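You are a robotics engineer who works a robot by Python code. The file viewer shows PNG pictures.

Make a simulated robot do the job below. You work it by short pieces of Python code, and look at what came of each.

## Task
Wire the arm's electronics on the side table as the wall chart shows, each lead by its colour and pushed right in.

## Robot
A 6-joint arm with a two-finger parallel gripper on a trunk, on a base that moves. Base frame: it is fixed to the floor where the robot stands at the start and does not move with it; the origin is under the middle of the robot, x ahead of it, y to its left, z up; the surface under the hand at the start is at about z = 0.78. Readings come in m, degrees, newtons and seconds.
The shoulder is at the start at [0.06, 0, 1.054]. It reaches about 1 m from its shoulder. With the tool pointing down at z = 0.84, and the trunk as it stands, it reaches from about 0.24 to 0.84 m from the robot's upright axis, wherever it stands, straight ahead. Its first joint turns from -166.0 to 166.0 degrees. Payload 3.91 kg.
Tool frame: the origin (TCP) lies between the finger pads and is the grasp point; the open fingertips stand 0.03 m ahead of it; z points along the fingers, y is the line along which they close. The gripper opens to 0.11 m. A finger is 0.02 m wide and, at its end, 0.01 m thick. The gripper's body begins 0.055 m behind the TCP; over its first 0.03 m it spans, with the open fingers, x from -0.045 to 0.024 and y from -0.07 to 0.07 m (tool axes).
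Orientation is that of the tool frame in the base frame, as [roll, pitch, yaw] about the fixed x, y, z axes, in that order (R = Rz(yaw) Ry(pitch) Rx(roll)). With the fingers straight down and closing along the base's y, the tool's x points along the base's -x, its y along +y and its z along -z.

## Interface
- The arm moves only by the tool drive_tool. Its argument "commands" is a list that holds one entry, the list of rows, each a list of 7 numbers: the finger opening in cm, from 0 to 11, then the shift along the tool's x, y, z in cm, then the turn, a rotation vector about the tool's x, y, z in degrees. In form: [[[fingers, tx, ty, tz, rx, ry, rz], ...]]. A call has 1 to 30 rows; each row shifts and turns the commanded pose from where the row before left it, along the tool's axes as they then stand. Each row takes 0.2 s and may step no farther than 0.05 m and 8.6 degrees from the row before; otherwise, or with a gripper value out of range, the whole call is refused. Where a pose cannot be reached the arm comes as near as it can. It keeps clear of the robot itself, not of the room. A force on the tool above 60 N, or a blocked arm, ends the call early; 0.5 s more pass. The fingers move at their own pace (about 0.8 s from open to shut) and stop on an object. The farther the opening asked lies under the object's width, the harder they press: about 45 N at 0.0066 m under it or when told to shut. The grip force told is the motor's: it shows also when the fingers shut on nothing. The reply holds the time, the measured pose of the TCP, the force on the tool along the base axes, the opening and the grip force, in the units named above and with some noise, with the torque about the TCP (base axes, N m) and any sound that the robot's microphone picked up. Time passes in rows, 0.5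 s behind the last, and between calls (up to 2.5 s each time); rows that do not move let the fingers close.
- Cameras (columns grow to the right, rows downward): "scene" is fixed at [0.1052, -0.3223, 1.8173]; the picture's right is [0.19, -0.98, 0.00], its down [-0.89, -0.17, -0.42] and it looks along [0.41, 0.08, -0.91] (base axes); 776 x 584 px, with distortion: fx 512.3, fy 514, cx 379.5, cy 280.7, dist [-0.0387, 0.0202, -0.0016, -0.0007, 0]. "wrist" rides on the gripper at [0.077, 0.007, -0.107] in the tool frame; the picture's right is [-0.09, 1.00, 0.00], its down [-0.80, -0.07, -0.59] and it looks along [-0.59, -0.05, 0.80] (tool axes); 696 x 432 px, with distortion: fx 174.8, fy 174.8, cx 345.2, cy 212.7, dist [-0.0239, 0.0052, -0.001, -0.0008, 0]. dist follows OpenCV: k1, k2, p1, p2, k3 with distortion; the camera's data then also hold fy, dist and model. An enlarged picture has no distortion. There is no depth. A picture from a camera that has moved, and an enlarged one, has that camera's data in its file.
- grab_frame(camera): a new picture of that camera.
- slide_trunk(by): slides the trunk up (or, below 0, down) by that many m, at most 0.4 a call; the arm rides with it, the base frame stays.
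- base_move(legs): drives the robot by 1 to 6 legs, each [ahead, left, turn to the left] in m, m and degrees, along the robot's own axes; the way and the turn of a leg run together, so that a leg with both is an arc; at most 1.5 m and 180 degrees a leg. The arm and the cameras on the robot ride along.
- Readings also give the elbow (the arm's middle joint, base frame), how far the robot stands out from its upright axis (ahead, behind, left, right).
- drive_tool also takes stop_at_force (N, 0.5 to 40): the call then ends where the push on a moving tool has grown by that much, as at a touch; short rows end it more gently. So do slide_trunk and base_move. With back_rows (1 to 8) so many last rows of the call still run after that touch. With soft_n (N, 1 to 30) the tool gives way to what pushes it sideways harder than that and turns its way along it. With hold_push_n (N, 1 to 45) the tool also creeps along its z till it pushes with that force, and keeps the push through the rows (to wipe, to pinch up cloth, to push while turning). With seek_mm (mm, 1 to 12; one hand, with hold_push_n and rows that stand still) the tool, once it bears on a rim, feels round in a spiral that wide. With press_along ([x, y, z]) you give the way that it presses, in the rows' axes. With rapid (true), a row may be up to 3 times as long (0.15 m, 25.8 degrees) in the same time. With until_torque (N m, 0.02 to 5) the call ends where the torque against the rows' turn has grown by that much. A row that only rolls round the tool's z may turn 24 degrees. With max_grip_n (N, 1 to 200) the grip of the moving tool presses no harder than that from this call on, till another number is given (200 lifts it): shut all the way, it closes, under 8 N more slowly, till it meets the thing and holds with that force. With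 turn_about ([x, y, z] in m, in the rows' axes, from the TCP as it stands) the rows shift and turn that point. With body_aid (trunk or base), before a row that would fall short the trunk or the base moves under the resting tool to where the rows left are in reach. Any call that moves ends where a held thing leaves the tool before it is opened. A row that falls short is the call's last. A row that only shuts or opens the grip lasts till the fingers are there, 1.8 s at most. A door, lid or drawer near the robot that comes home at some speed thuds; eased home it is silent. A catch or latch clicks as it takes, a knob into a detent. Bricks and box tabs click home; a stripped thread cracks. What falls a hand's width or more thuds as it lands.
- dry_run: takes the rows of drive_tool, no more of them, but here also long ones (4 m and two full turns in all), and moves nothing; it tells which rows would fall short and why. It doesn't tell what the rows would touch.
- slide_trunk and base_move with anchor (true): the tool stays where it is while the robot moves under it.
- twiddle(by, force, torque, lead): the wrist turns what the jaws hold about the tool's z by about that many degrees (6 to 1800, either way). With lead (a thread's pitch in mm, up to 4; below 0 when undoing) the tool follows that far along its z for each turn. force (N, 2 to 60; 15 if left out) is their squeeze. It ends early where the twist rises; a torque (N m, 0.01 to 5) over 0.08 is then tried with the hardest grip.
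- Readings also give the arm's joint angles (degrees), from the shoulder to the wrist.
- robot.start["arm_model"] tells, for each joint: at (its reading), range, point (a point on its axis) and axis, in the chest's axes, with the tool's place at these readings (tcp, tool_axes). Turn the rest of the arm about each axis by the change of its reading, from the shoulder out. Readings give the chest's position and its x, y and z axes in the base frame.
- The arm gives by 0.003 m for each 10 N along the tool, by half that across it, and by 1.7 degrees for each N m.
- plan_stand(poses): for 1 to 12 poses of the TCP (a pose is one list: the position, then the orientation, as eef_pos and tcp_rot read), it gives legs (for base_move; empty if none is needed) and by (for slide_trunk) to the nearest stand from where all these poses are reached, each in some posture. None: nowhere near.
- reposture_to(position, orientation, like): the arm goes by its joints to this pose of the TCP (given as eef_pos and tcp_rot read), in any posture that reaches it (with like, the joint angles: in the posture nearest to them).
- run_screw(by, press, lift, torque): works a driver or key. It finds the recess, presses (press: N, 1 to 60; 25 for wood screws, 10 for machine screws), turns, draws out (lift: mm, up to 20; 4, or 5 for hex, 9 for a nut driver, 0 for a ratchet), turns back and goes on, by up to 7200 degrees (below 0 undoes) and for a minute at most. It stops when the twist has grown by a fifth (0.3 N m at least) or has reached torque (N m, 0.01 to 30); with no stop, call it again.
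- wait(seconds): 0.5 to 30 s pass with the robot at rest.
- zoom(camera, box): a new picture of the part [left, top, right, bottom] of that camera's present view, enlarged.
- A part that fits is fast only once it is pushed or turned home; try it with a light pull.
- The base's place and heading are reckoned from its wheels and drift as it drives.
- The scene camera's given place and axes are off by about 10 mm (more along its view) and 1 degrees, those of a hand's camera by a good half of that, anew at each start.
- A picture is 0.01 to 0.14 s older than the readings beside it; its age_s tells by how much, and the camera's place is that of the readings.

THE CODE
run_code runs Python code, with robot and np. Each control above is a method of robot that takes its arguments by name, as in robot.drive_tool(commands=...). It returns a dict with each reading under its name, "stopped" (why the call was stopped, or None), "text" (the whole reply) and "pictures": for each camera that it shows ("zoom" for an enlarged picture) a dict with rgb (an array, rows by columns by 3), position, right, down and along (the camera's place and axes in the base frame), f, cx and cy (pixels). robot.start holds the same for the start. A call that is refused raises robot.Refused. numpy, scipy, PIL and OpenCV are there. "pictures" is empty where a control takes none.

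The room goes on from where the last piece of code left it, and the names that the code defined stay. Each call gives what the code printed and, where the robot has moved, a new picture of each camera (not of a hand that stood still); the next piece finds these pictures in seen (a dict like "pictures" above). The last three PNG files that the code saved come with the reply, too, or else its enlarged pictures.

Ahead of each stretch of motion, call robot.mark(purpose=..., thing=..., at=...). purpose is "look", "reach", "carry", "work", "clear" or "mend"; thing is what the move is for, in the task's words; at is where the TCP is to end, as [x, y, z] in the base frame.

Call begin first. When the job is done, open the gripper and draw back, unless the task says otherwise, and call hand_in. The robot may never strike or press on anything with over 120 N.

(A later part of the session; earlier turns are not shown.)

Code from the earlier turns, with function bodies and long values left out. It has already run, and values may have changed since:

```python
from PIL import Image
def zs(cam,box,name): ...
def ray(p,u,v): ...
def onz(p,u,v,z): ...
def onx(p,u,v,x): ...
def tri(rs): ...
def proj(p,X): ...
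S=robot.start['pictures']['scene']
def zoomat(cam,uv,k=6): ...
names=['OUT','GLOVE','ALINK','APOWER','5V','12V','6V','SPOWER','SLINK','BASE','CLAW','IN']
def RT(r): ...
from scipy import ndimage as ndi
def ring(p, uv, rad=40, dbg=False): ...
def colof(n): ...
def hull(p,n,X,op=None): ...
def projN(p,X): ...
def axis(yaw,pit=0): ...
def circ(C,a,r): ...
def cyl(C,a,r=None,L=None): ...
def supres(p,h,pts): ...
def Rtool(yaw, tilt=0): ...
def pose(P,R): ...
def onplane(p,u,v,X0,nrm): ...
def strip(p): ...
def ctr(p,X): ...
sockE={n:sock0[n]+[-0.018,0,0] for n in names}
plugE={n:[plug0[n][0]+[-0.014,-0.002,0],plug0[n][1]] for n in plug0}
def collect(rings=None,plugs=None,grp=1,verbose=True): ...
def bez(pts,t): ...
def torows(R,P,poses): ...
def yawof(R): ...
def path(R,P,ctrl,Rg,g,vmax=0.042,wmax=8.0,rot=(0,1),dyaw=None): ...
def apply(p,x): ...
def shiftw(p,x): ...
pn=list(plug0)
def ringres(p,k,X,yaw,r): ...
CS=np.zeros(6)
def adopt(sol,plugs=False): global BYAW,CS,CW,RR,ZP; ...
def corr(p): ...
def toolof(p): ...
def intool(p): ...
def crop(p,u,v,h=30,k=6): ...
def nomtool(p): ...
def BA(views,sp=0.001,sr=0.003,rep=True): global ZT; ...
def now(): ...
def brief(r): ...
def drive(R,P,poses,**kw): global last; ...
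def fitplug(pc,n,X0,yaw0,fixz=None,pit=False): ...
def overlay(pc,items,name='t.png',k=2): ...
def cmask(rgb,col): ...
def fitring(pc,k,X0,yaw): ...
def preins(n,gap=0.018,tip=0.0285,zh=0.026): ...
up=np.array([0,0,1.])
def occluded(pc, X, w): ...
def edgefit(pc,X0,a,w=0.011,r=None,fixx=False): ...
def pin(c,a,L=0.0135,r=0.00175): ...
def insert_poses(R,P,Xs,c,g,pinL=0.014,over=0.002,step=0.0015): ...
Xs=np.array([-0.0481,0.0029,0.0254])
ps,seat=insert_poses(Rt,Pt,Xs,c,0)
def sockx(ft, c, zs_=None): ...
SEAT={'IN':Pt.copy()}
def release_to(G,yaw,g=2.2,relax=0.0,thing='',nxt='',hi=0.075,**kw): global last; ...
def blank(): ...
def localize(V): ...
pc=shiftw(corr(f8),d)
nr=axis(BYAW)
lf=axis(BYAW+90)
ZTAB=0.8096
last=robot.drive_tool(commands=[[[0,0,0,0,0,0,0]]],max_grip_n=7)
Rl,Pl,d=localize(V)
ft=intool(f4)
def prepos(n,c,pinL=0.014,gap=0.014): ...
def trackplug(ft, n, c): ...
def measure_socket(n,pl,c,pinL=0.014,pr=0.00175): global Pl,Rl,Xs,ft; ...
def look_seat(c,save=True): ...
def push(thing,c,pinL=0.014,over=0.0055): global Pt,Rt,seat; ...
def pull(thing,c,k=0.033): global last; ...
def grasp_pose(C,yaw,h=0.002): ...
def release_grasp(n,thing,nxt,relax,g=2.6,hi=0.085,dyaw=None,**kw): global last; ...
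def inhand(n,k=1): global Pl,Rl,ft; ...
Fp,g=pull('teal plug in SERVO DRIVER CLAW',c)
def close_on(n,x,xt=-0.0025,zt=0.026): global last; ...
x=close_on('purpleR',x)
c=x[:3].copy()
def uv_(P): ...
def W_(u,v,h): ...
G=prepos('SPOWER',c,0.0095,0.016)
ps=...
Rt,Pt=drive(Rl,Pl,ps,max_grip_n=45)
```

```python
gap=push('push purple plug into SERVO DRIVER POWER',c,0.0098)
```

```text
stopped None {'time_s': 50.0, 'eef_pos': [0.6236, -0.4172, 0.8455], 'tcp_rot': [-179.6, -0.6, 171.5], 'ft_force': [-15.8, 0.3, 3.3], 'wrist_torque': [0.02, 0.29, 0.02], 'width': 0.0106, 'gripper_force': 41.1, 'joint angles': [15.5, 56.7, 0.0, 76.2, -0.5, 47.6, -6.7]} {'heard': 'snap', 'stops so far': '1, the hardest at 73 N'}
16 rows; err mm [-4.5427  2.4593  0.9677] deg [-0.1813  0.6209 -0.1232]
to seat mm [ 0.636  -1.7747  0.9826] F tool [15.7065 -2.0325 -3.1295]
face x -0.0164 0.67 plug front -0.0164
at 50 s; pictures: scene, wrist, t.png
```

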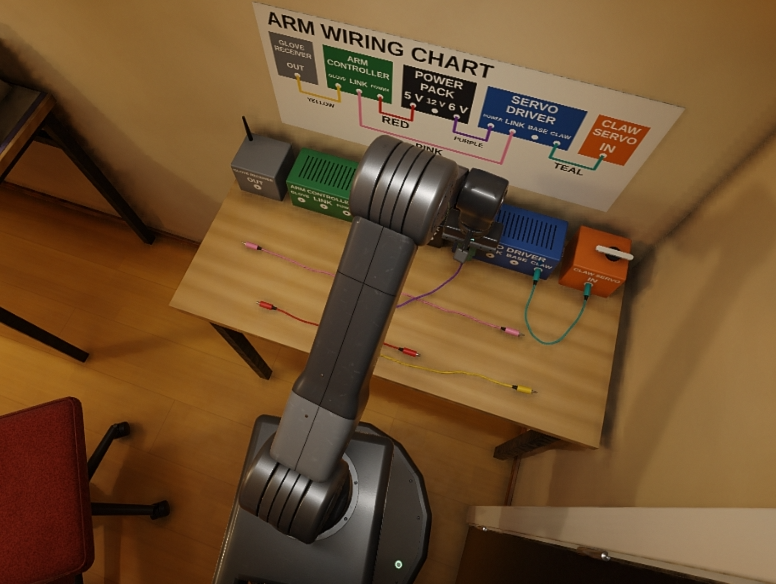

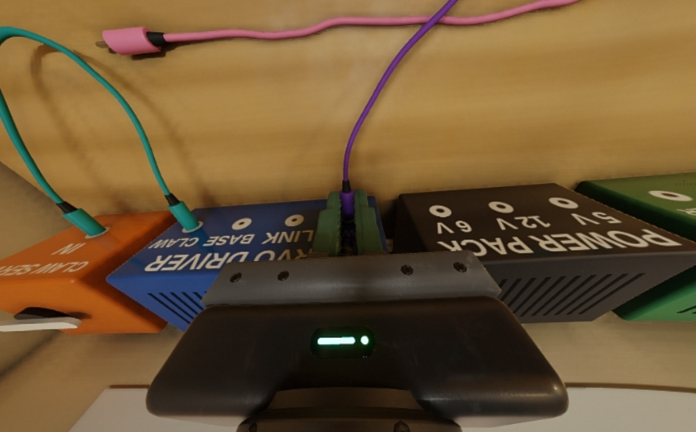

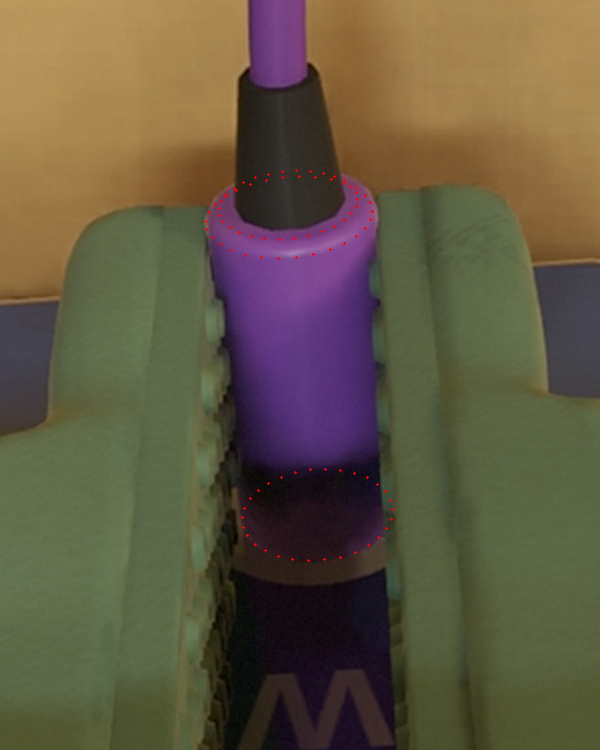

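```python
Sc=apply(S,CS)
print(uv_(onz(Sc,397,307,ZP-0.003)))
def find(n,guess=None,k=1):
    global Rl,Pl,pc
    V=collect(rings=[m for m in names if m not in SEAT],plugs=[],verbose=False);Rl,Pl,d=localize(V);print(list(V['rings']),Pl,'d',d[:3]*1000)
    Wf=shiftw(corr(robot.grab_frame(camera='wrist')['pictures']['wrist']),d)
    X,yaw=guess
    m=cmask(Wf['rgb'],colof(n));dt=ndi.distance_transform_edt(m)
    uv=proj(Wf,X);yy,xx=np.mgrid[:432,:696]
    v,u=np.unravel_index(np.argmax(dt*(np.hypot(xx-uv[0],yy-uv[1])<70)),dt.shape)
    X=onz(Wf,u,v,ZP)
    pc=shiftw(corr(zoomat('wrist',(u,v),4.5)[0]),d)
    x,e,h=fitplug(pc,n,X,yaw,fixz=ZP);print(n,x,round(e,2),uv_(x[:3]),'free',fitplug(pc,n,X,yaw)[:2])
    plugE[n]=[x[:3].copy(),x[3]]
    G=grasp_pose(x[:3],x[3]);Rg=Rtool(x[3])
    fp=np.array([[a,s*b,0.032] for s in(-1,1) for a in np.linspace(-.01,.01,9) for b in (0.011,0.023)])
    overlay(pc,[(cyl(x[:3],axis(x[3]))[::2],(255,255,255)),(G+fp@Rg.T,(0,0,255))],'t2.png',k=k)
    return x
Fp,g=pull('purple plug in SERVO DRIVER POWER',c,0.037)
if Fp>1.5 and g<0.0008:
    SEAT['SPOWER']=Pt.copy()
    Cg=W_(0.385,-0.183,0);Cg[2]=ZP
    Rt,Pt=release_to(Cg+0.075*up,85,relax=Fp*0.028,thing='purple plug in SERVO DRIVER POWER',nxt='purple lead, second plug')
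    x=find('purpleL',(Cg,85))
```

```text
[ 0.2664 -0.1664 -0.0273]
pull 0.75 [-1.3244 -0.0032  0.8865] None None
pull 0.07 [-3.072   1.1653  0.863 ] None None
face x -0.0166 0.69 plug front -0.0164
stopped None {'time_s': 52.0, 'eef_pos': [0.6192, -0.4171, 0.8451], 'tcp_rot': [-179.8, 0.3, 171.7], 'ft_force': [0.5, 0.6, 0.8], 'wrist_torque': [0.01, -0.02, -0.05], 'width': 0.0218, 'gripper_force': 0.0, 'joint angles': [15.7, 56.1, 0.0, 77.5, -0.3, 46.0, -7.1]} {'stops so far': '1, the hardest at 73 N'}
stopped None {'time_s': 55.5, 'eef_pos': [0.4932, -0.1721, 0.8602], 'tcp_rot': [179.5, 0.1, -95.2], 'ft_force': [-0.3, 0.4, -0.6], 'wrist_torque': [0.02, 0.0, -0.03], 'width': 0.0218, 'gripper_force': 0.1, 'joint angles': [-14.1, 42.6, 0.0, 107.8, 0.6, 30.0, -71.1]} {'stops so far': '1, the hardest at 73 N'}
15 rows; err mm [1.4991 1.2869 0.5434] deg [ 0.1902  0.4341 -0.1781]
['APOWER', '5V', '12V'] [ 0.4909 -0.1703  0.8606] d [ 0.0826  0.0027 -0.2768]
purpleL [ 0.473  -0.1647  0.7853 95.7946] 5.91 [ 0.3894 -0.2001 -0.0243] free (array([ 0.4721, -0.1545,  0.7603, 97.7715]), np.float64(2.694098881884139))
at 55 s; pictures: scene, wrist, t.png, t2.png
```

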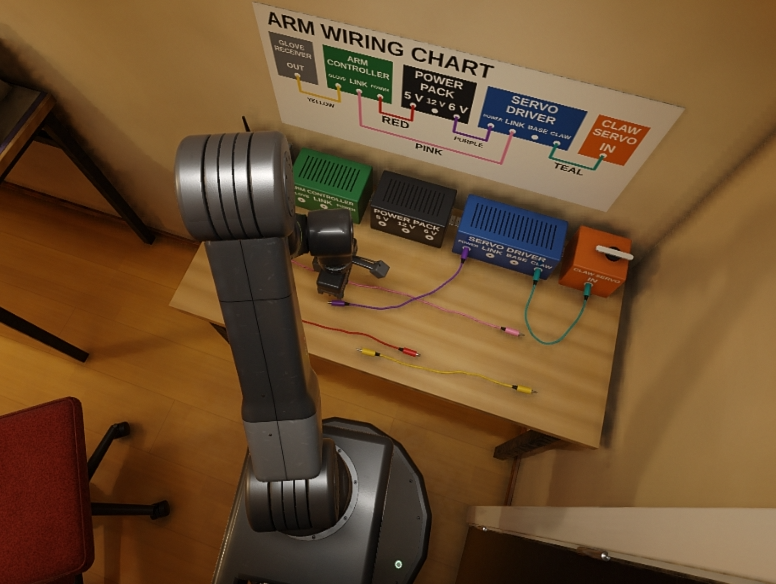

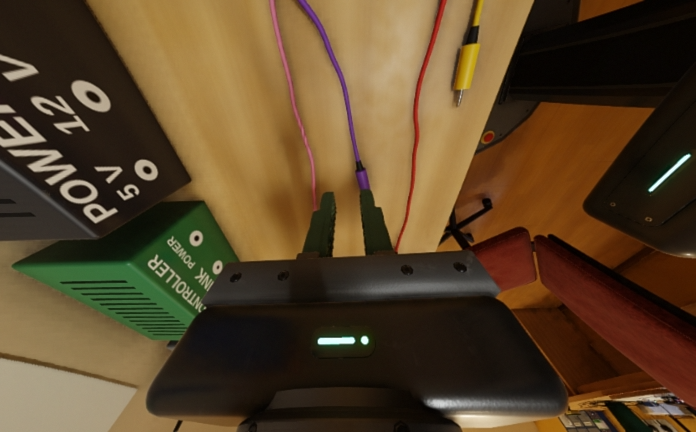

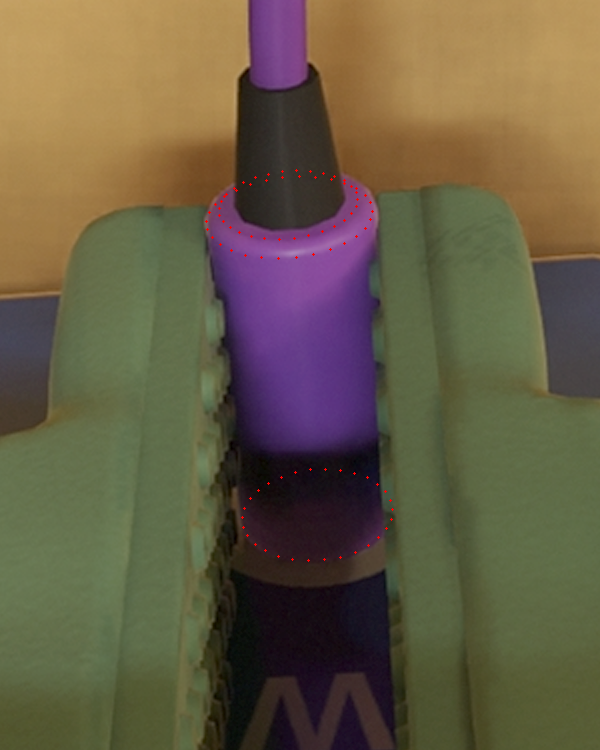

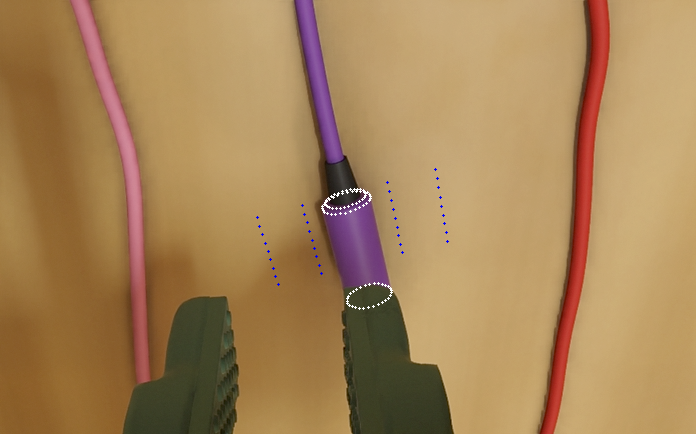

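```python
def scenefind(n,X,yaw):
    pc=apply(zoomat('scene',proj(Sc,X))[0],CS)
    x,e,h=fitplug(pc,n,X,yaw,fixz=ZP);print('scene',n,x,round(e,2));return x,e,pc
xs,e,_=scenefind('purpleL',x[:3],x[3])
def descend(n,thing,g=2.2):
    C,yaw=plugE[n];G=grasp_pose(C,yaw,0.0018);Rg=Rtool(yaw)
    robot.mark(purpose='reach',thing=thing,at=list(map(float,G)))
    ps=path(Rl,Pl,[G+0.035*up,G+0.025*up,G+0.004*up],Rg,g,vmax=0.02,rot=(0,0.75))+[(g,Rg,G)]
    return drive(Rl,Pl,ps)
plugE['purpleL']=[x[:3]+0.0005*axis(x[3]),97.0]
Rt,Pt=descend('purpleL','purple lead, second plug')
x=inhand('purpleL')
```

```text
scene purpleL [ 0.4729 -0.1643  0.7853 96.3087] 0.48
stopped None {'time_s': 57.7, 'eef_pos': [0.4741, -0.1683, 0.8108], 'tcp_rot': [-179.9, -0.1, -82.9], 'ft_force': [0.2, 0.0, -0.9], 'wrist_torque': [0.0, -0.02, 0.04], 'width': 0.0218, 'gripper_force': 0.0, 'joint angles': [-15.3, 49.3, 0.0, 110.9, -0.3, 19.5, -81.3]} {'stops so far': '1, the hardest at 73 N'}
6 rows; err mm [-0.6671 -1.6591 -0.558 ] deg [-0.1098 -0.1864 -0.039 ]
['GLOVE', 'ALINK', 'APOWER'] [ 0.4726 -0.1681  0.8104] d [-0.0613  0.7795 -0.4028] tip height 0.0008
plug [ -0.0035  -0.0007   0.0251 181.6141] 2.34 free (array([ -0.0056,  -0.0009,   0.0283, 181.3344]), np.float64(2.185314949720194))
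at 58 s; pictures: scene, wrist, t.png
```

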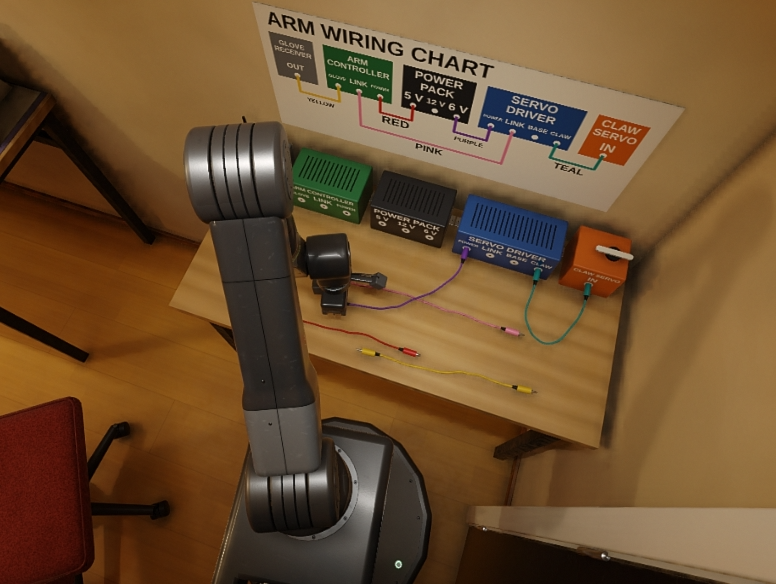

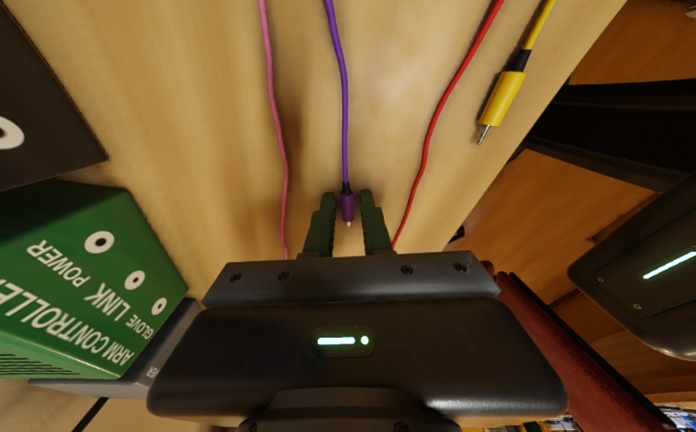

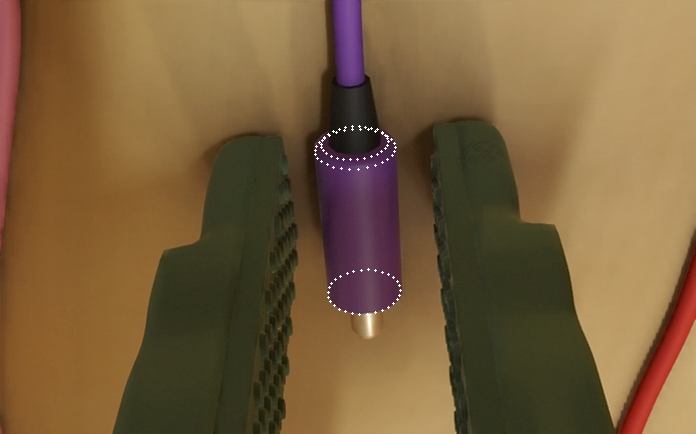

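```python
x=close_on('purpleL',x,xt=-0.003);c=x[:3].copy()
assert 0.0105<last['width']<0.0128 and abs(x[3]-180)<2
G=prepos('6V',c,0.0095,0.016)
ps=path(Rl,Pl,[Pl+0.09*up+0.03*nr-0.02*lf,G+0.06*up-0.03*nr+0.0*lf,G],Rtool(BYAW),0,vmax=0.035,rot=(0.08,0.95))
robot.mark(purpose='carry',thing='purple lead to POWER PACK 6 V',at=list(map(float,prepos('6V',c,0,0))))
Rt,Pt=drive(Rl,Pl,ps,max_grip_n=45)
measure_socket('6V','purpleL',c,0.0098,0.00275)
```

```text
stopped None {'time_s': 58.8, 'eef_pos': [0.4745, -0.169, 0.8122], 'tcp_rot': [-179.6, -0.1, -83.0], 'ft_force': [1.1, -0.8, 1.7], 'wrist_torque': [-0.05, -0.01, -0.01], 'width': 0.0118, 'gripper_force': 9.4, 'joint angles': [-15.2, 49.1, 0.0, 111.0, -0.4, 19.4, -81.2]} {'stops so far': '1, the hardest at 73 N'}
['GLOVE', 'ALINK', 'APOWER'] [ 0.4737 -0.1681  0.8122] d [-0.0556  1.2266 -0.0277] tip height 0.0026
plug [ -0.0038   0.       0.0269 180.2531] 1.89 free (array([ -0.0053,  -0.    ,   0.0291, 180.1253]), np.float64(1.8075121960116518))
stopped None {'time_s': 62.8, 'eef_pos': [0.6085, -0.3308, 0.845], 'tcp_rot': [179.9, -0.4, 172.2], 'ft_force': [0.8, 0.8, 0.6], 'wrist_torque': [-0.03, 0.01, 0.0], 'width': 0.0109, 'gripper_force': 45.0, 'joint angles': [7.0, 53.3, 0.0, 84.5, 0.1, 42.5, 0.8]} {'stops so far': '1, the hardest at 73 N'}
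17 rows; err mm [ 1.7519 -1.4496 -0.0006] deg [0.076  0.2988 0.5352]
['ALINK', 'APOWER', '5V', '12V', 'SLINK', 'BASE'] d [-1.0492 -0.2653 -1.0419] [ 0.0872  0.0181 -0.0002]
pred [-0.0425  0.0012  0.0256] meas [-0.0425  0.0009  0.0255] 0.042 free [-0.0432  0.0008  0.0263] 0.032 plug [-0.0038  0.      0.0269] now [-0.0037 -0.      0.0269]
at 63 s; pictures: scene, wrist, t.png
```

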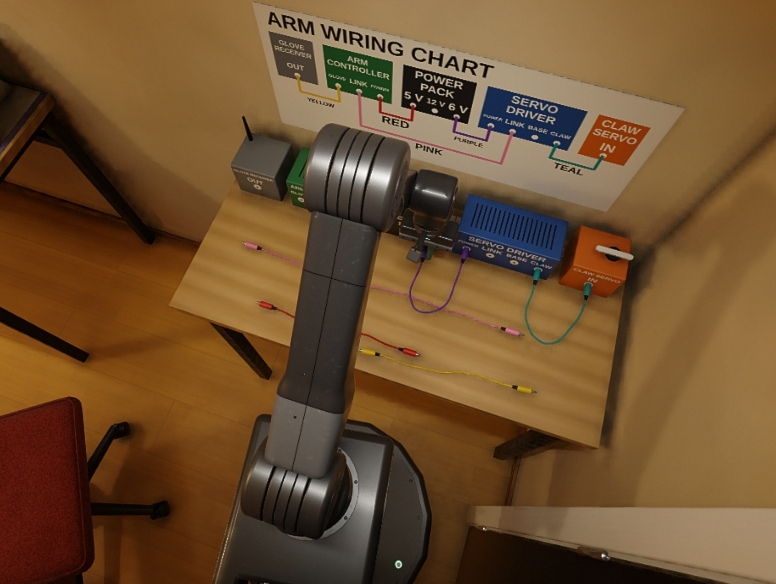

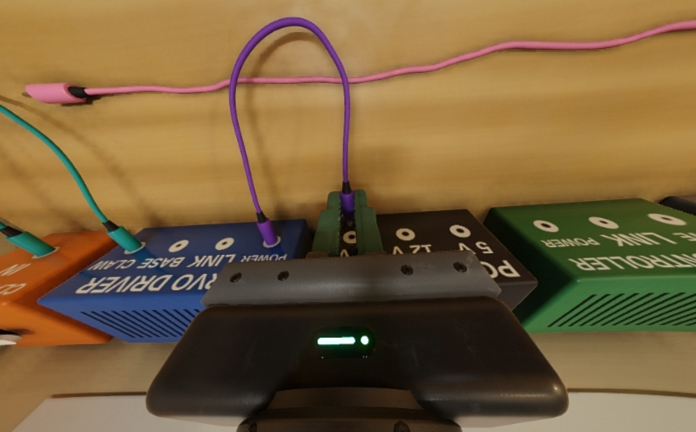

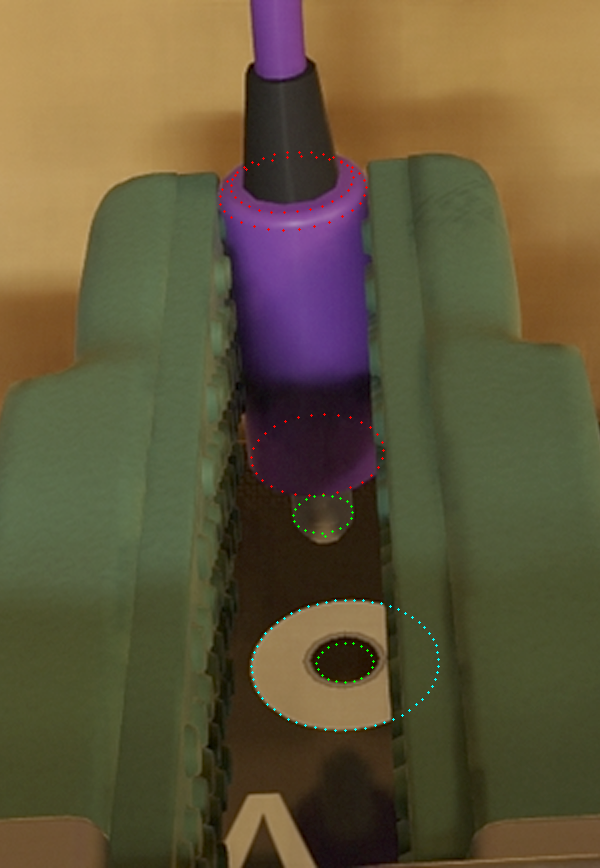

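```python
gap=push('push purple plug into POWER PACK 6 V',c,0.0098)
```

```text
stopped None {'time_s': 66.2, 'eef_pos': [0.6333, -0.3326, 0.8467], 'tcp_rot': [-179.9, -0.7, 171.2], 'ft_force': [-12.6, 4.5, 3.9], 'wrist_torque': [0.07, 0.3, 0.06], 'width': 0.0109, 'gripper_force': 44.6, 'joint angles': [6.9, 55.3, 0.0, 79.3, -0.1, 46.0, 2.1]} {'heard': 'snap', 'stops so far': '1, the hardest at 73 N'}
16 rows; err mm [-5.161   2.1856  0.5905] deg [-0.0301  0.6023 -0.4762]
to seat mm [ 0.0597 -1.4172  0.5941] F tool [13.1786  2.5172 -3.7695]
face x -0.018 1.12 plug front -0.0178
at 66 s; pictures: scene, wrist, t.png
```

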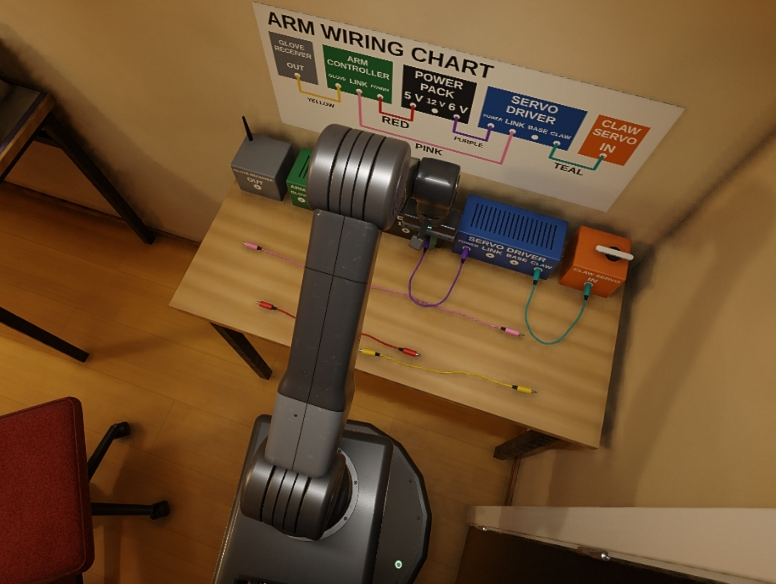

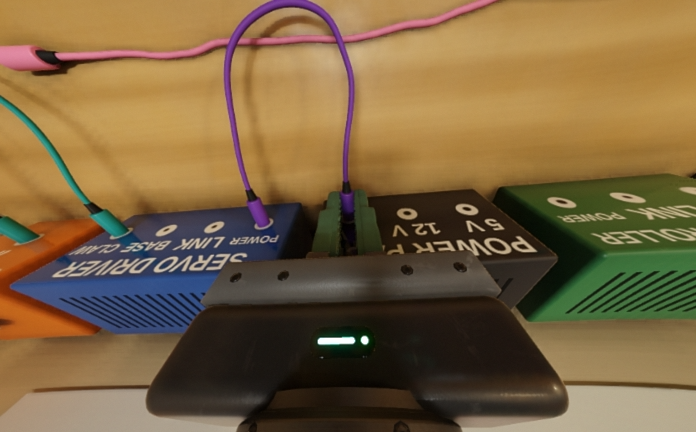

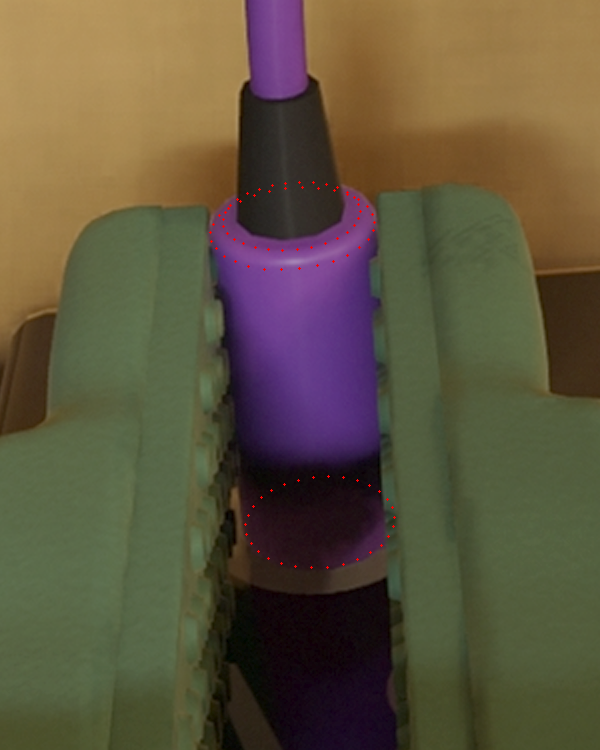

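```python
xs,e,_=scenefind('redR',*plugE['redR']);print(plugE['redR'])
Fp,g=pull('purple plug in POWER PACK 6 V',c,0.040)
if Fp>1.5 and g<0.0008:
    SEAT['6V']=Pt.copy()
    Rt,Pt=release_grasp('redR','purple plug in POWER PACK 6 V','red lead, right plug',Fp*0.03+0.05,g=2.4)
    x=inhand('redR')
```

```text
scene redR [  0.3935  -0.3338   0.7853 -97.8725] 0.51
[array([ 0.3937, -0.3339,  0.7853]), np.float64(-97.81437979922254)]
pull 0.71 [-1.8449 -0.7265  1.1825] None None
face x -0.0182 1.17 plug front -0.0178
stopped None {'time_s': 67.9, 'eef_pos': [0.6317, -0.3335, 0.8462], 'tcp_rot': [-179.9, 0.2, 171.2], 'ft_force': [-0.3, -0.3, 1.0], 'wrist_torque': [-0.01, -0.01, -0.01], 'width': 0.024, 'gripper_force': 0.0, 'joint angles': [6.9, 54.8, 0.0, 80.3, -0.2, 44.7, 2.2]} {'stops so far': '1, the hardest at 73 N'}
stopped None {'time_s': 71.6, 'eef_pos': [0.3959, -0.3294, 0.8105], 'tcp_rot': [-179.8, -0.1, 82.2], 'ft_force': [0.6, -0.6, 0.6], 'wrist_torque': [-0.02, -0.01, -0.03], 'width': 0.024, 'gripper_force': 0.1, 'joint angles': [11.7, 47.8, 0.0, 119.5, 1.0, 12.7, 85.2]} {'stops so far': '1, the hardest at 73 N'}
17 rows; err mm [-0.196   0.3303  0.3014] deg [ 0.2682  0.1865 -0.0621]
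['SLINK', 'BASE'] [ 0.3946 -0.3296  0.8115] d [ 0.6164  0.993  -0.3828] tip height 0.0019
plug [ -0.0043  -0.0002   0.0262 180.1911] 1.45 free (array([ -0.0026,  -0.0001,   0.0239, 180.3247]), np.float64(1.567303426967736))
at 72 s; pictures: scene, wrist, t.png
```

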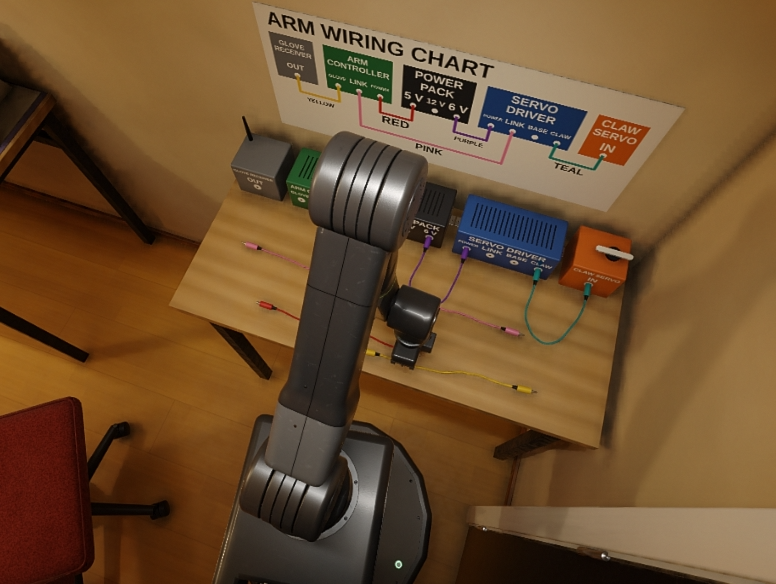

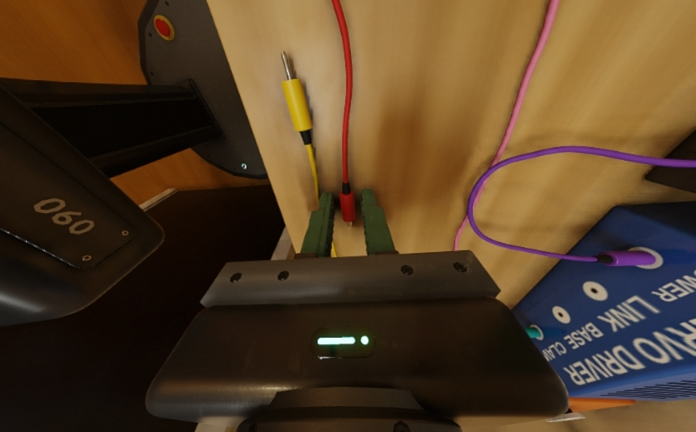

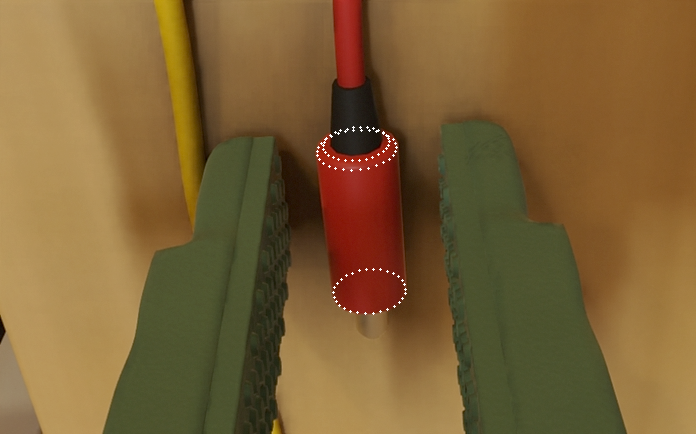

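```python
x=close_on('redR',x,xt=-0.003);c=x[:3].copy()
assert 0.0105<last['width']<0.0128 and abs(x[3]-180)<2
G=prepos('5V',c,0.0095,0.016)
ps=path(Rl,Pl,[Pl+0.09*up+0.01*nr,W_(0.27,-0.15,0.075),G+0.015*up-0.04*nr-0.02*lf,G],Rtool(BYAW),0,vmax=0.035,rot=(0.08,0.95))
robot.mark(purpose='carry',thing='red lead to POWER PACK 5 V',at=list(map(float,prepos('5V',c,0,0))))
Rt,Pt=drive(Rl,Pl,ps,max_grip_n=45)
measure_socket('5V','redR',c,0.0098,0.00275)
```

```text
stopped None {'time_s': 72.8, 'eef_pos': [0.3945, -0.3316, 0.8117], 'tcp_rot': [-179.9, 0.2, 82.2], 'ft_force': [0.2, 0.5, -0.7], 'wrist_torque': [-0.03, -0.01, 0.02], 'width': 0.0119, 'gripper_force': 4.6, 'joint angles': [11.8, 48.0, 0.0, 119.8, -0.8, 12.2, 87.0]} {'stops so far': '1, the hardest at 73 N'}
['SLINK', 'BASE'] [ 0.394  -0.3313  0.8109] d [ 0.0822  0.5487 -0.8369] tip height 0.0013
plug [ -0.0022   0.       0.0255 180.194 ] 1.61 free (array([ -0.0008,   0.0001,   0.0236, 180.2303]), np.float64(1.7193154416201564))
stopped None {'time_s': 76.3, 'eef_pos': [0.6258, -0.2212, 0.8458], 'tcp_rot': [179.8, 0.1, 171.8], 'ft_force': [0.0, -0.2, -1.1], 'wrist_torque': [0.0, -0.03, 0.04], 'width': 0.0111, 'gripper_force': 44.9, 'joint angles': [-5.1, 53.2, 0.0, 84.4, 0.3, 42.1, 13.2]} {'stops so far': '1, the hardest at 73 N'}
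15 rows; err mm [-0.301  -0.581   1.5883] deg [ 0.0606 -0.1636  0.1148]
['GLOVE', 'ALINK', 'APOWER', '12V', 'SLINK'] d [ 0.8946  0.5872 -0.2258] [0.1403 0.009  0.0113]
pred [-0.0411 -0.0003  0.027 ] meas [-0.0411 -0.0005  0.0269] 0.035 free [-0.0418 -0.0006  0.0276] 0.025 plug [-0.0022  0.      0.0255] now [-0.0022  0.0001  0.0255]
at 76 s; pictures: scene, wrist, t.png
```

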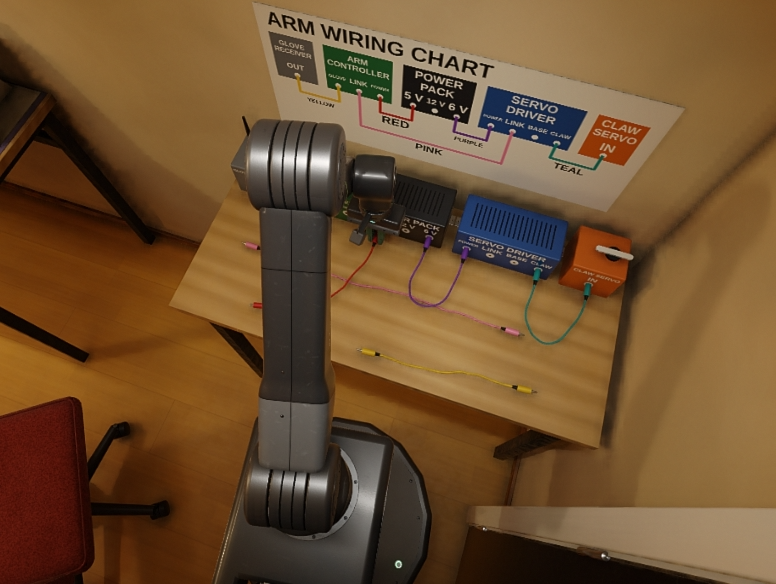

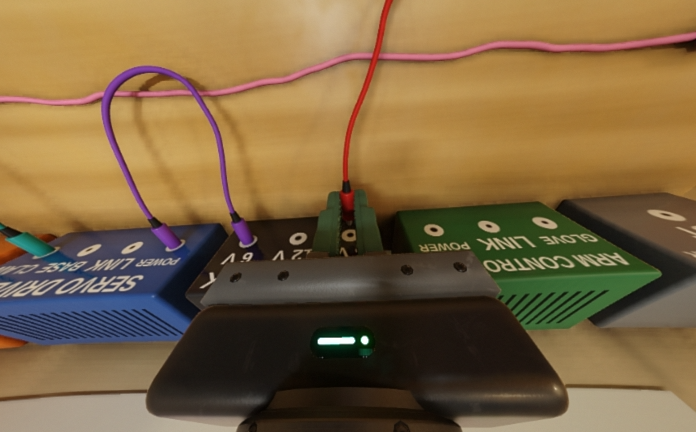

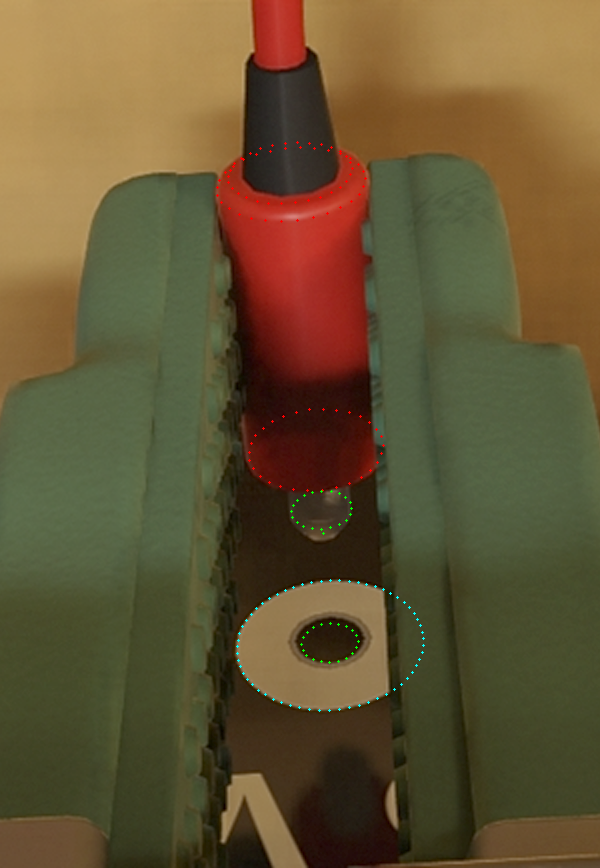

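```python
gap=push('push red plug into POWER PACK 5 V',c,0.0098)
s1=zs('scene',[200,255,330,353],'s1.png')
```

```text
stopped None {'time_s': 79.6, 'eef_pos': [0.6491, -0.2233, 0.8448], 'tcp_rot': [179.7, -0.5, 171.8], 'ft_force': [-12.7, 3.5, 4.6], 'wrist_torque': [0.05, 0.2, 0.01], 'width': 0.0111, 'gripper_force': 45.2, 'joint angles': [-4.4, 55.5, 0.0, 78.9, 0.5, 46.0, 12.4]} {'heard': 'snap', 'stops so far': '1, the hardest at 73 N'}
16 rows; err mm [-7.1114 -0.1051  2.012 ] deg [0.1568 0.5741 0.141 ]
to seat mm [-1.5453  1.1241  1.9976] F tool [13.1148  1.6683 -4.4629]
face x -0.0163 0.74 plug front -0.0162
at 80 s; pictures: scene, wrist, t.png, s1.png
```

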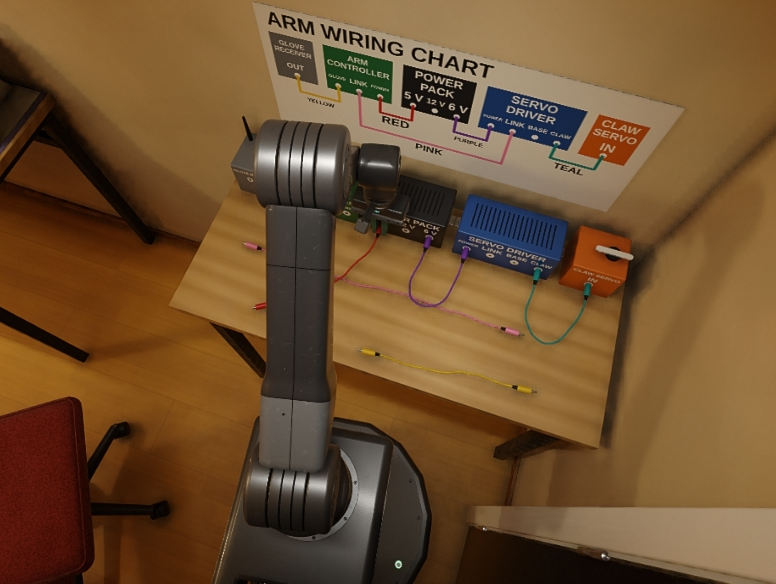

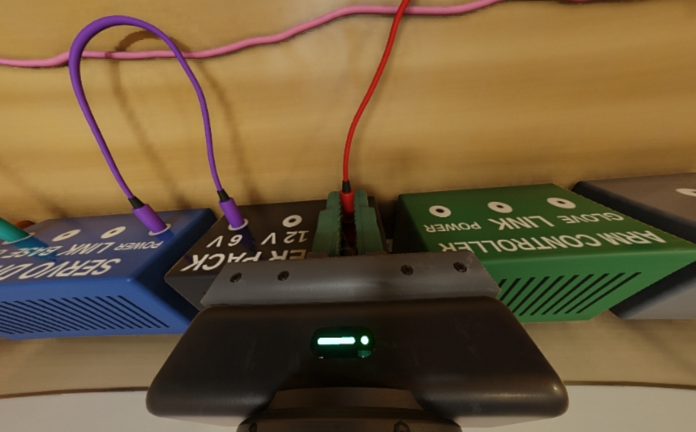

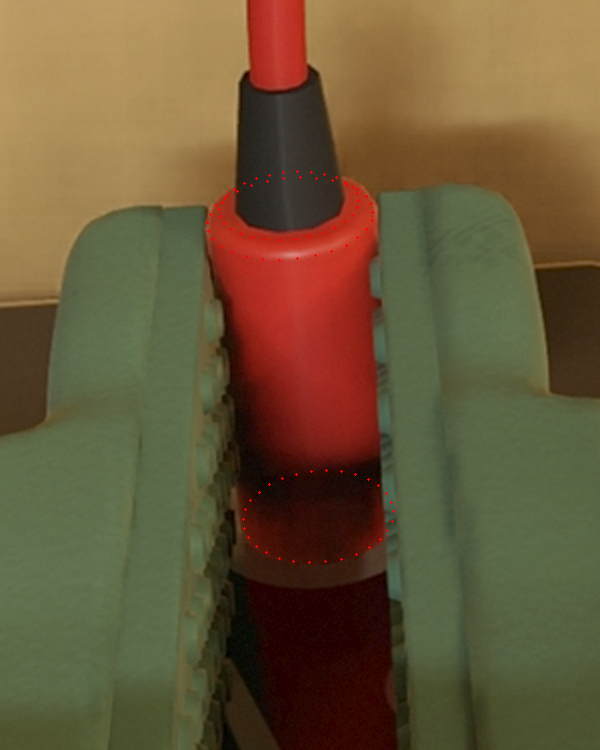

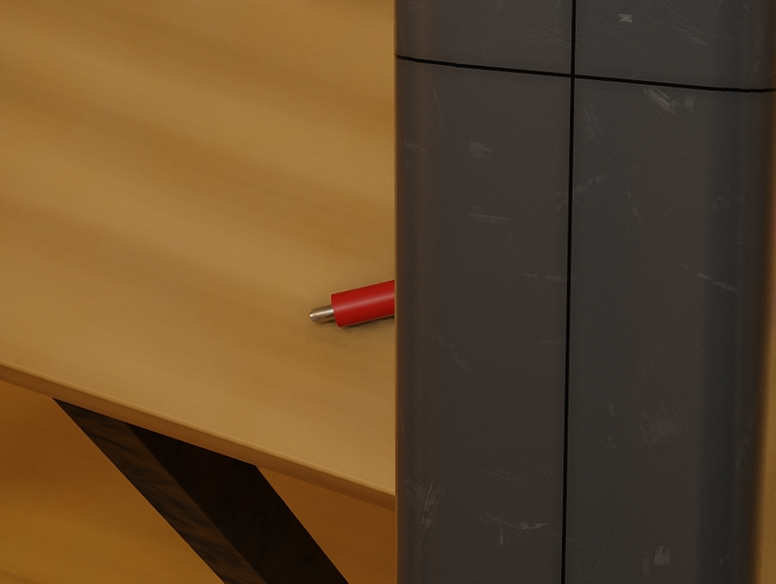

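```python
sc=apply(s1,CS)
Fr=onz(sc,335,310.5,ZP);Bk=onz(sc,393,297.8,ZP);a=(Fr-Bk)/np.linalg.norm(Fr-Bk)
plugE['redL']=[Fr-0.014*a,np.degrees(np.arctan2(a[1],a[0]))];print(plugE['redL'])
Fp,g=pull('red plug in POWER PACK 5 V',c,0.043)
if Fp>1.5 and g<0.0008:
    SEAT['5V']=Pt.copy()
    Rt,Pt=release_grasp('redL','red plug in POWER PACK 5 V','red lead, second plug',Fp*0.03+0.05,g=2.6)
    x=inhand('redL')
```

```text
[array([ 0.4373, -0.0041,  0.7853]), np.float64(113.80835763369095)]
pull 0.76 [-2.7952 -1.3114 -1.9306] None None
face x -0.0165 0.81 plug front -0.0162
stopped None {'time_s': 81.3, 'eef_pos': [0.6496, -0.2241, 0.8442], 'tcp_rot': [179.9, -0.2, 171.6], 'ft_force': [-0.6, -0.3, -0.9], 'wrist_torque': [-0.01, 0.02, 0.02], 'width': 0.0259, 'gripper_force': 0.1, 'joint angles': [-4.5, 55.3, 0.0, 79.6, 0.0, 45.2, 12.9]} {'stops so far': '1, the hardest at 73 N'}
stopped None {'time_s': 86.0, 'eef_pos': [0.4392, -0.0061, 0.8112], 'tcp_rot': [-179.9, 0.0, -66.5], 'ft_force': [-0.3, -0.2, 1.1], 'wrist_torque': [0.01, -0.04, -0.02], 'width': 0.0259, 'gripper_force': 0.1, 'joint angles': [-39.6, 49.8, 0.0, 108.0, 0.1, 22.2, -73.9]} {'stops so far': '1, the hardest at 73 N'}
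22 rows; err mm [-0.3095  2.1779 -0.3912] deg [ 0.1131 -0.086  -0.3297]
[] [ 0.4382 -0.0047  0.8112] d [0. 0. 0.] tip height 0.0016
plug [ -0.0006   0.0003   0.0259 178.5892] 1.48 free (array([ -0.0001,   0.0003,   0.0252, 178.5802]), np.float64(1.5255527241092752))
at 86 s; pictures: scene, wrist, t.png
```

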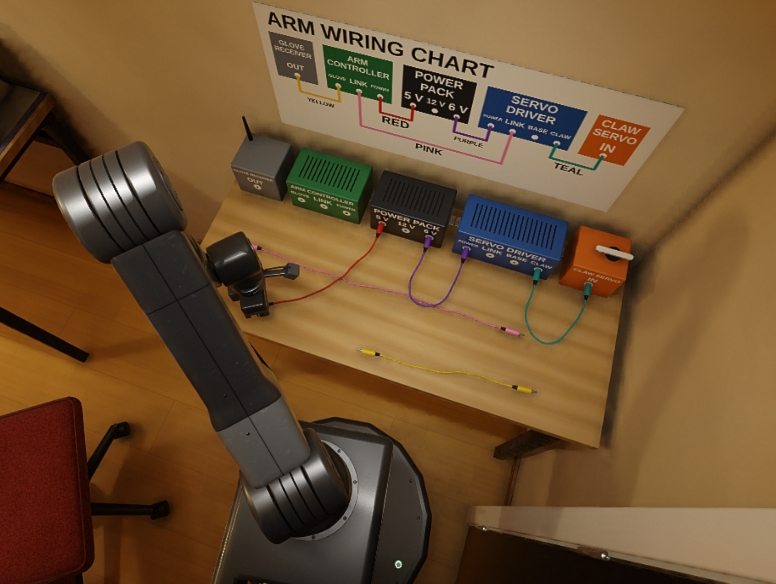

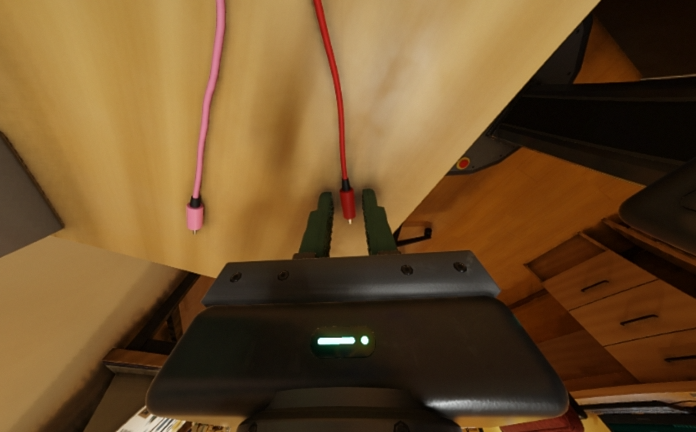

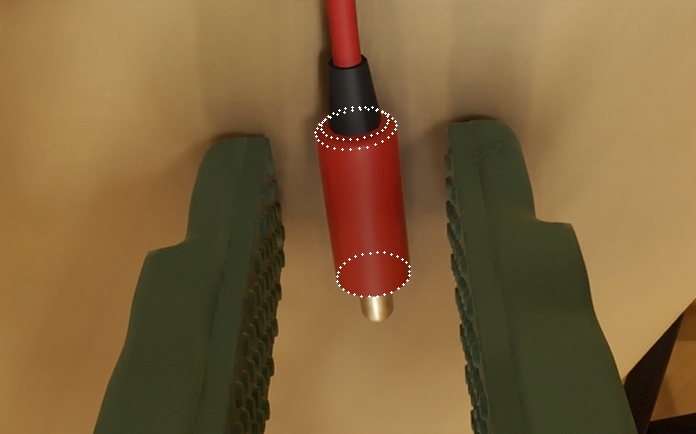

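```python
x=close_on('redL',x,xt=-0.0025);c=x[:3].copy()
assert 0.0105<last['width']<0.0128 and abs(x[3]-180)<2
G=prepos('APOWER',c,0.0095,0.016)
ps=path(Rl,Pl,[Pl+0.09*up+0.03*nr-0.02*lf,G+0.05*up-0.04*nr+0.0*lf,G],Rtool(BYAW),0,vmax=0.035,rot=(0.06,0.93))
robot.mark(purpose='carry',thing='red lead to ARM CONTROLLER POWER',at=list(map(float,prepos('APOWER',c,0,0))))
Rt,Pt=drive(Rl,Pl,ps,max_grip_n=45)
measure_socket('APOWER','redL',c,0.0098,0.00275)
```

```text
stopped None {'time_s': 87.4, 'eef_pos': [0.4398, -0.0077, 0.8128], 'tcp_rot': [-179.9, -0.1, -66.1], 'ft_force': [0.9, 1.0, 2.2], 'wrist_torque': [0.0, -0.03, 0.04], 'width': 0.0115, 'gripper_force': 7.7, 'joint angles': [-39.4, 49.7, 0.0, 108.2, -0.4, 21.9, -74.0]} {'stops so far': '1, the hardest at 73 N'}
[] [ 0.4394 -0.0054  0.8127] d [0. 0. 0.] tip height 0.0031
plug [ -0.0031  -0.0001   0.0274 180.1414] 1.51 free (array([ -0.0011,   0.0001,   0.0246, 180.3571]), np.float64(1.624820337537041))
stopped None {'time_s': 91.6, 'eef_pos': [0.6358, -0.139, 0.8444], 'tcp_rot': [179.8, -0.1, 171.5], 'ft_force': [0.0, 0.1, -0.3], 'wrist_torque': [0.02, 0.04, -0.01], 'width': 0.0106, 'gripper_force': 41.3, 'joint angles': [-13.5, 54.4, 0.0, 81.7, 0.3, 43.8, 21.9]} {'stops so far': '1, the hardest at 73 N'}
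19 rows; err mm [ 0.7995 -4.6289 -1.6734] deg [ 0.121   0.1012 -0.125 ]
['OUT', 'GLOVE', 'ALINK', '12V'] d [-0.9228  0.8131 -0.1329] [0.1257 0.0155 0.0019]
pred [-0.0422  0.0037  0.0255] meas [-0.0422  0.0035  0.0254] 0.051 free [-0.0434  0.0033  0.0266] 0.037 plug [-0.0031 -0.0001  0.0274] now [-0.0028  0.      0.0274]
at 92 s; pictures: scene, wrist, t.png
```

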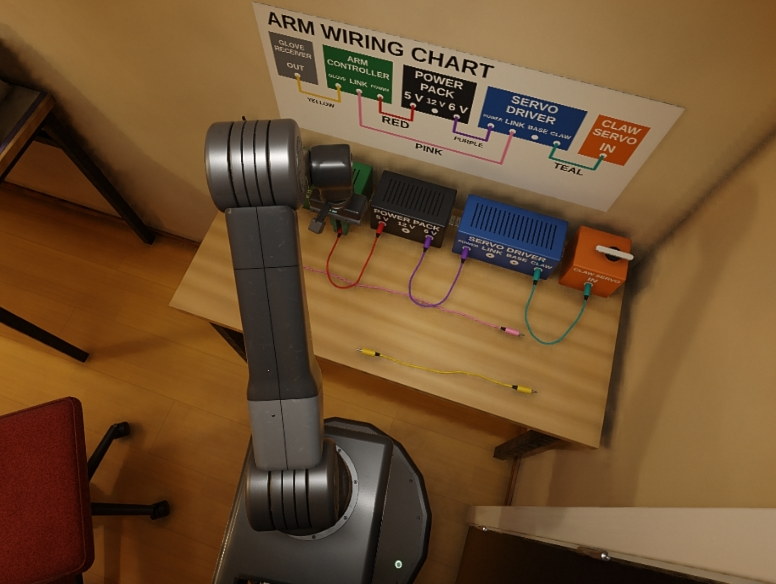

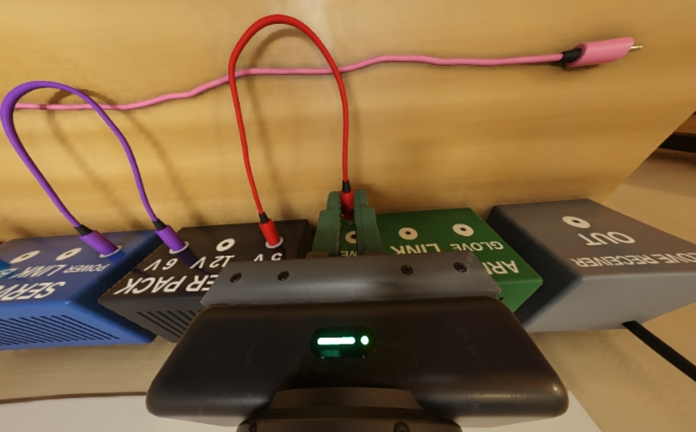

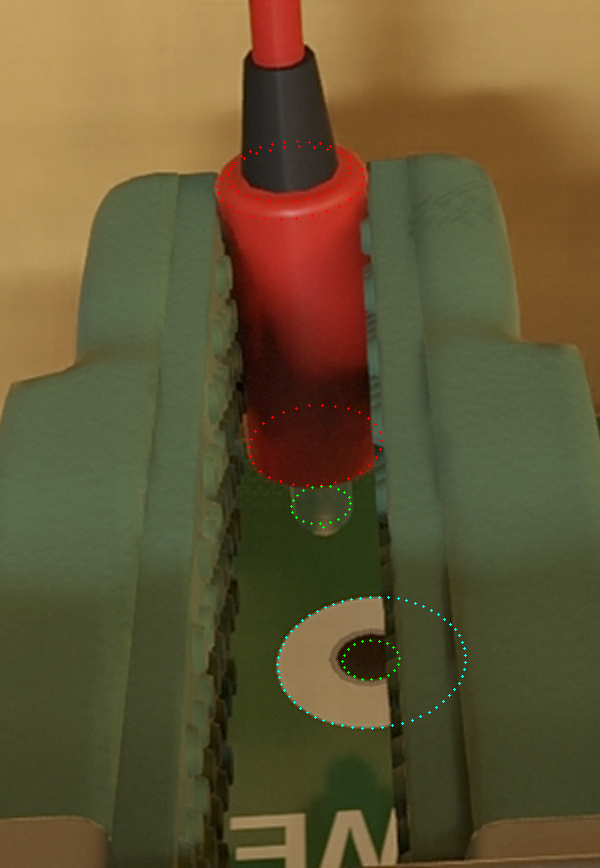

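```python
c=np.array([-0.0024,0.0,0.0265])
gap=push('push red plug into ARM CONTROLLER POWER',c,0.0098)
```

```text
stopped None {'time_s': 95.0, 'eef_pos': [0.6612, -0.1392, 0.847], 'tcp_rot': [-179.5, -0.6, 171.5], 'ft_force': [-14.0, 2.6, 0.8], 'wrist_torque': [0.05, 0.31, 0.01], 'width': 0.0106, 'gripper_force': 41.2, 'joint angles': [-12.9, 56.8, 0.0, 75.7, -0.1, 48.2, 21.6]} {'heard': 'snap', 'stops so far': '1, the hardest at 73 N'}
16 rows; err mm [-6.3978  0.3869  0.4326] deg [-0.3391  0.6682 -0.1532]
to seat mm [-0.8898  0.5461  0.419 ] F tool [14.2379  0.5086 -0.6519]
face x -0.0164 0.67 plug front -0.0164
at 95 s; pictures: scene, wrist, t.png
```

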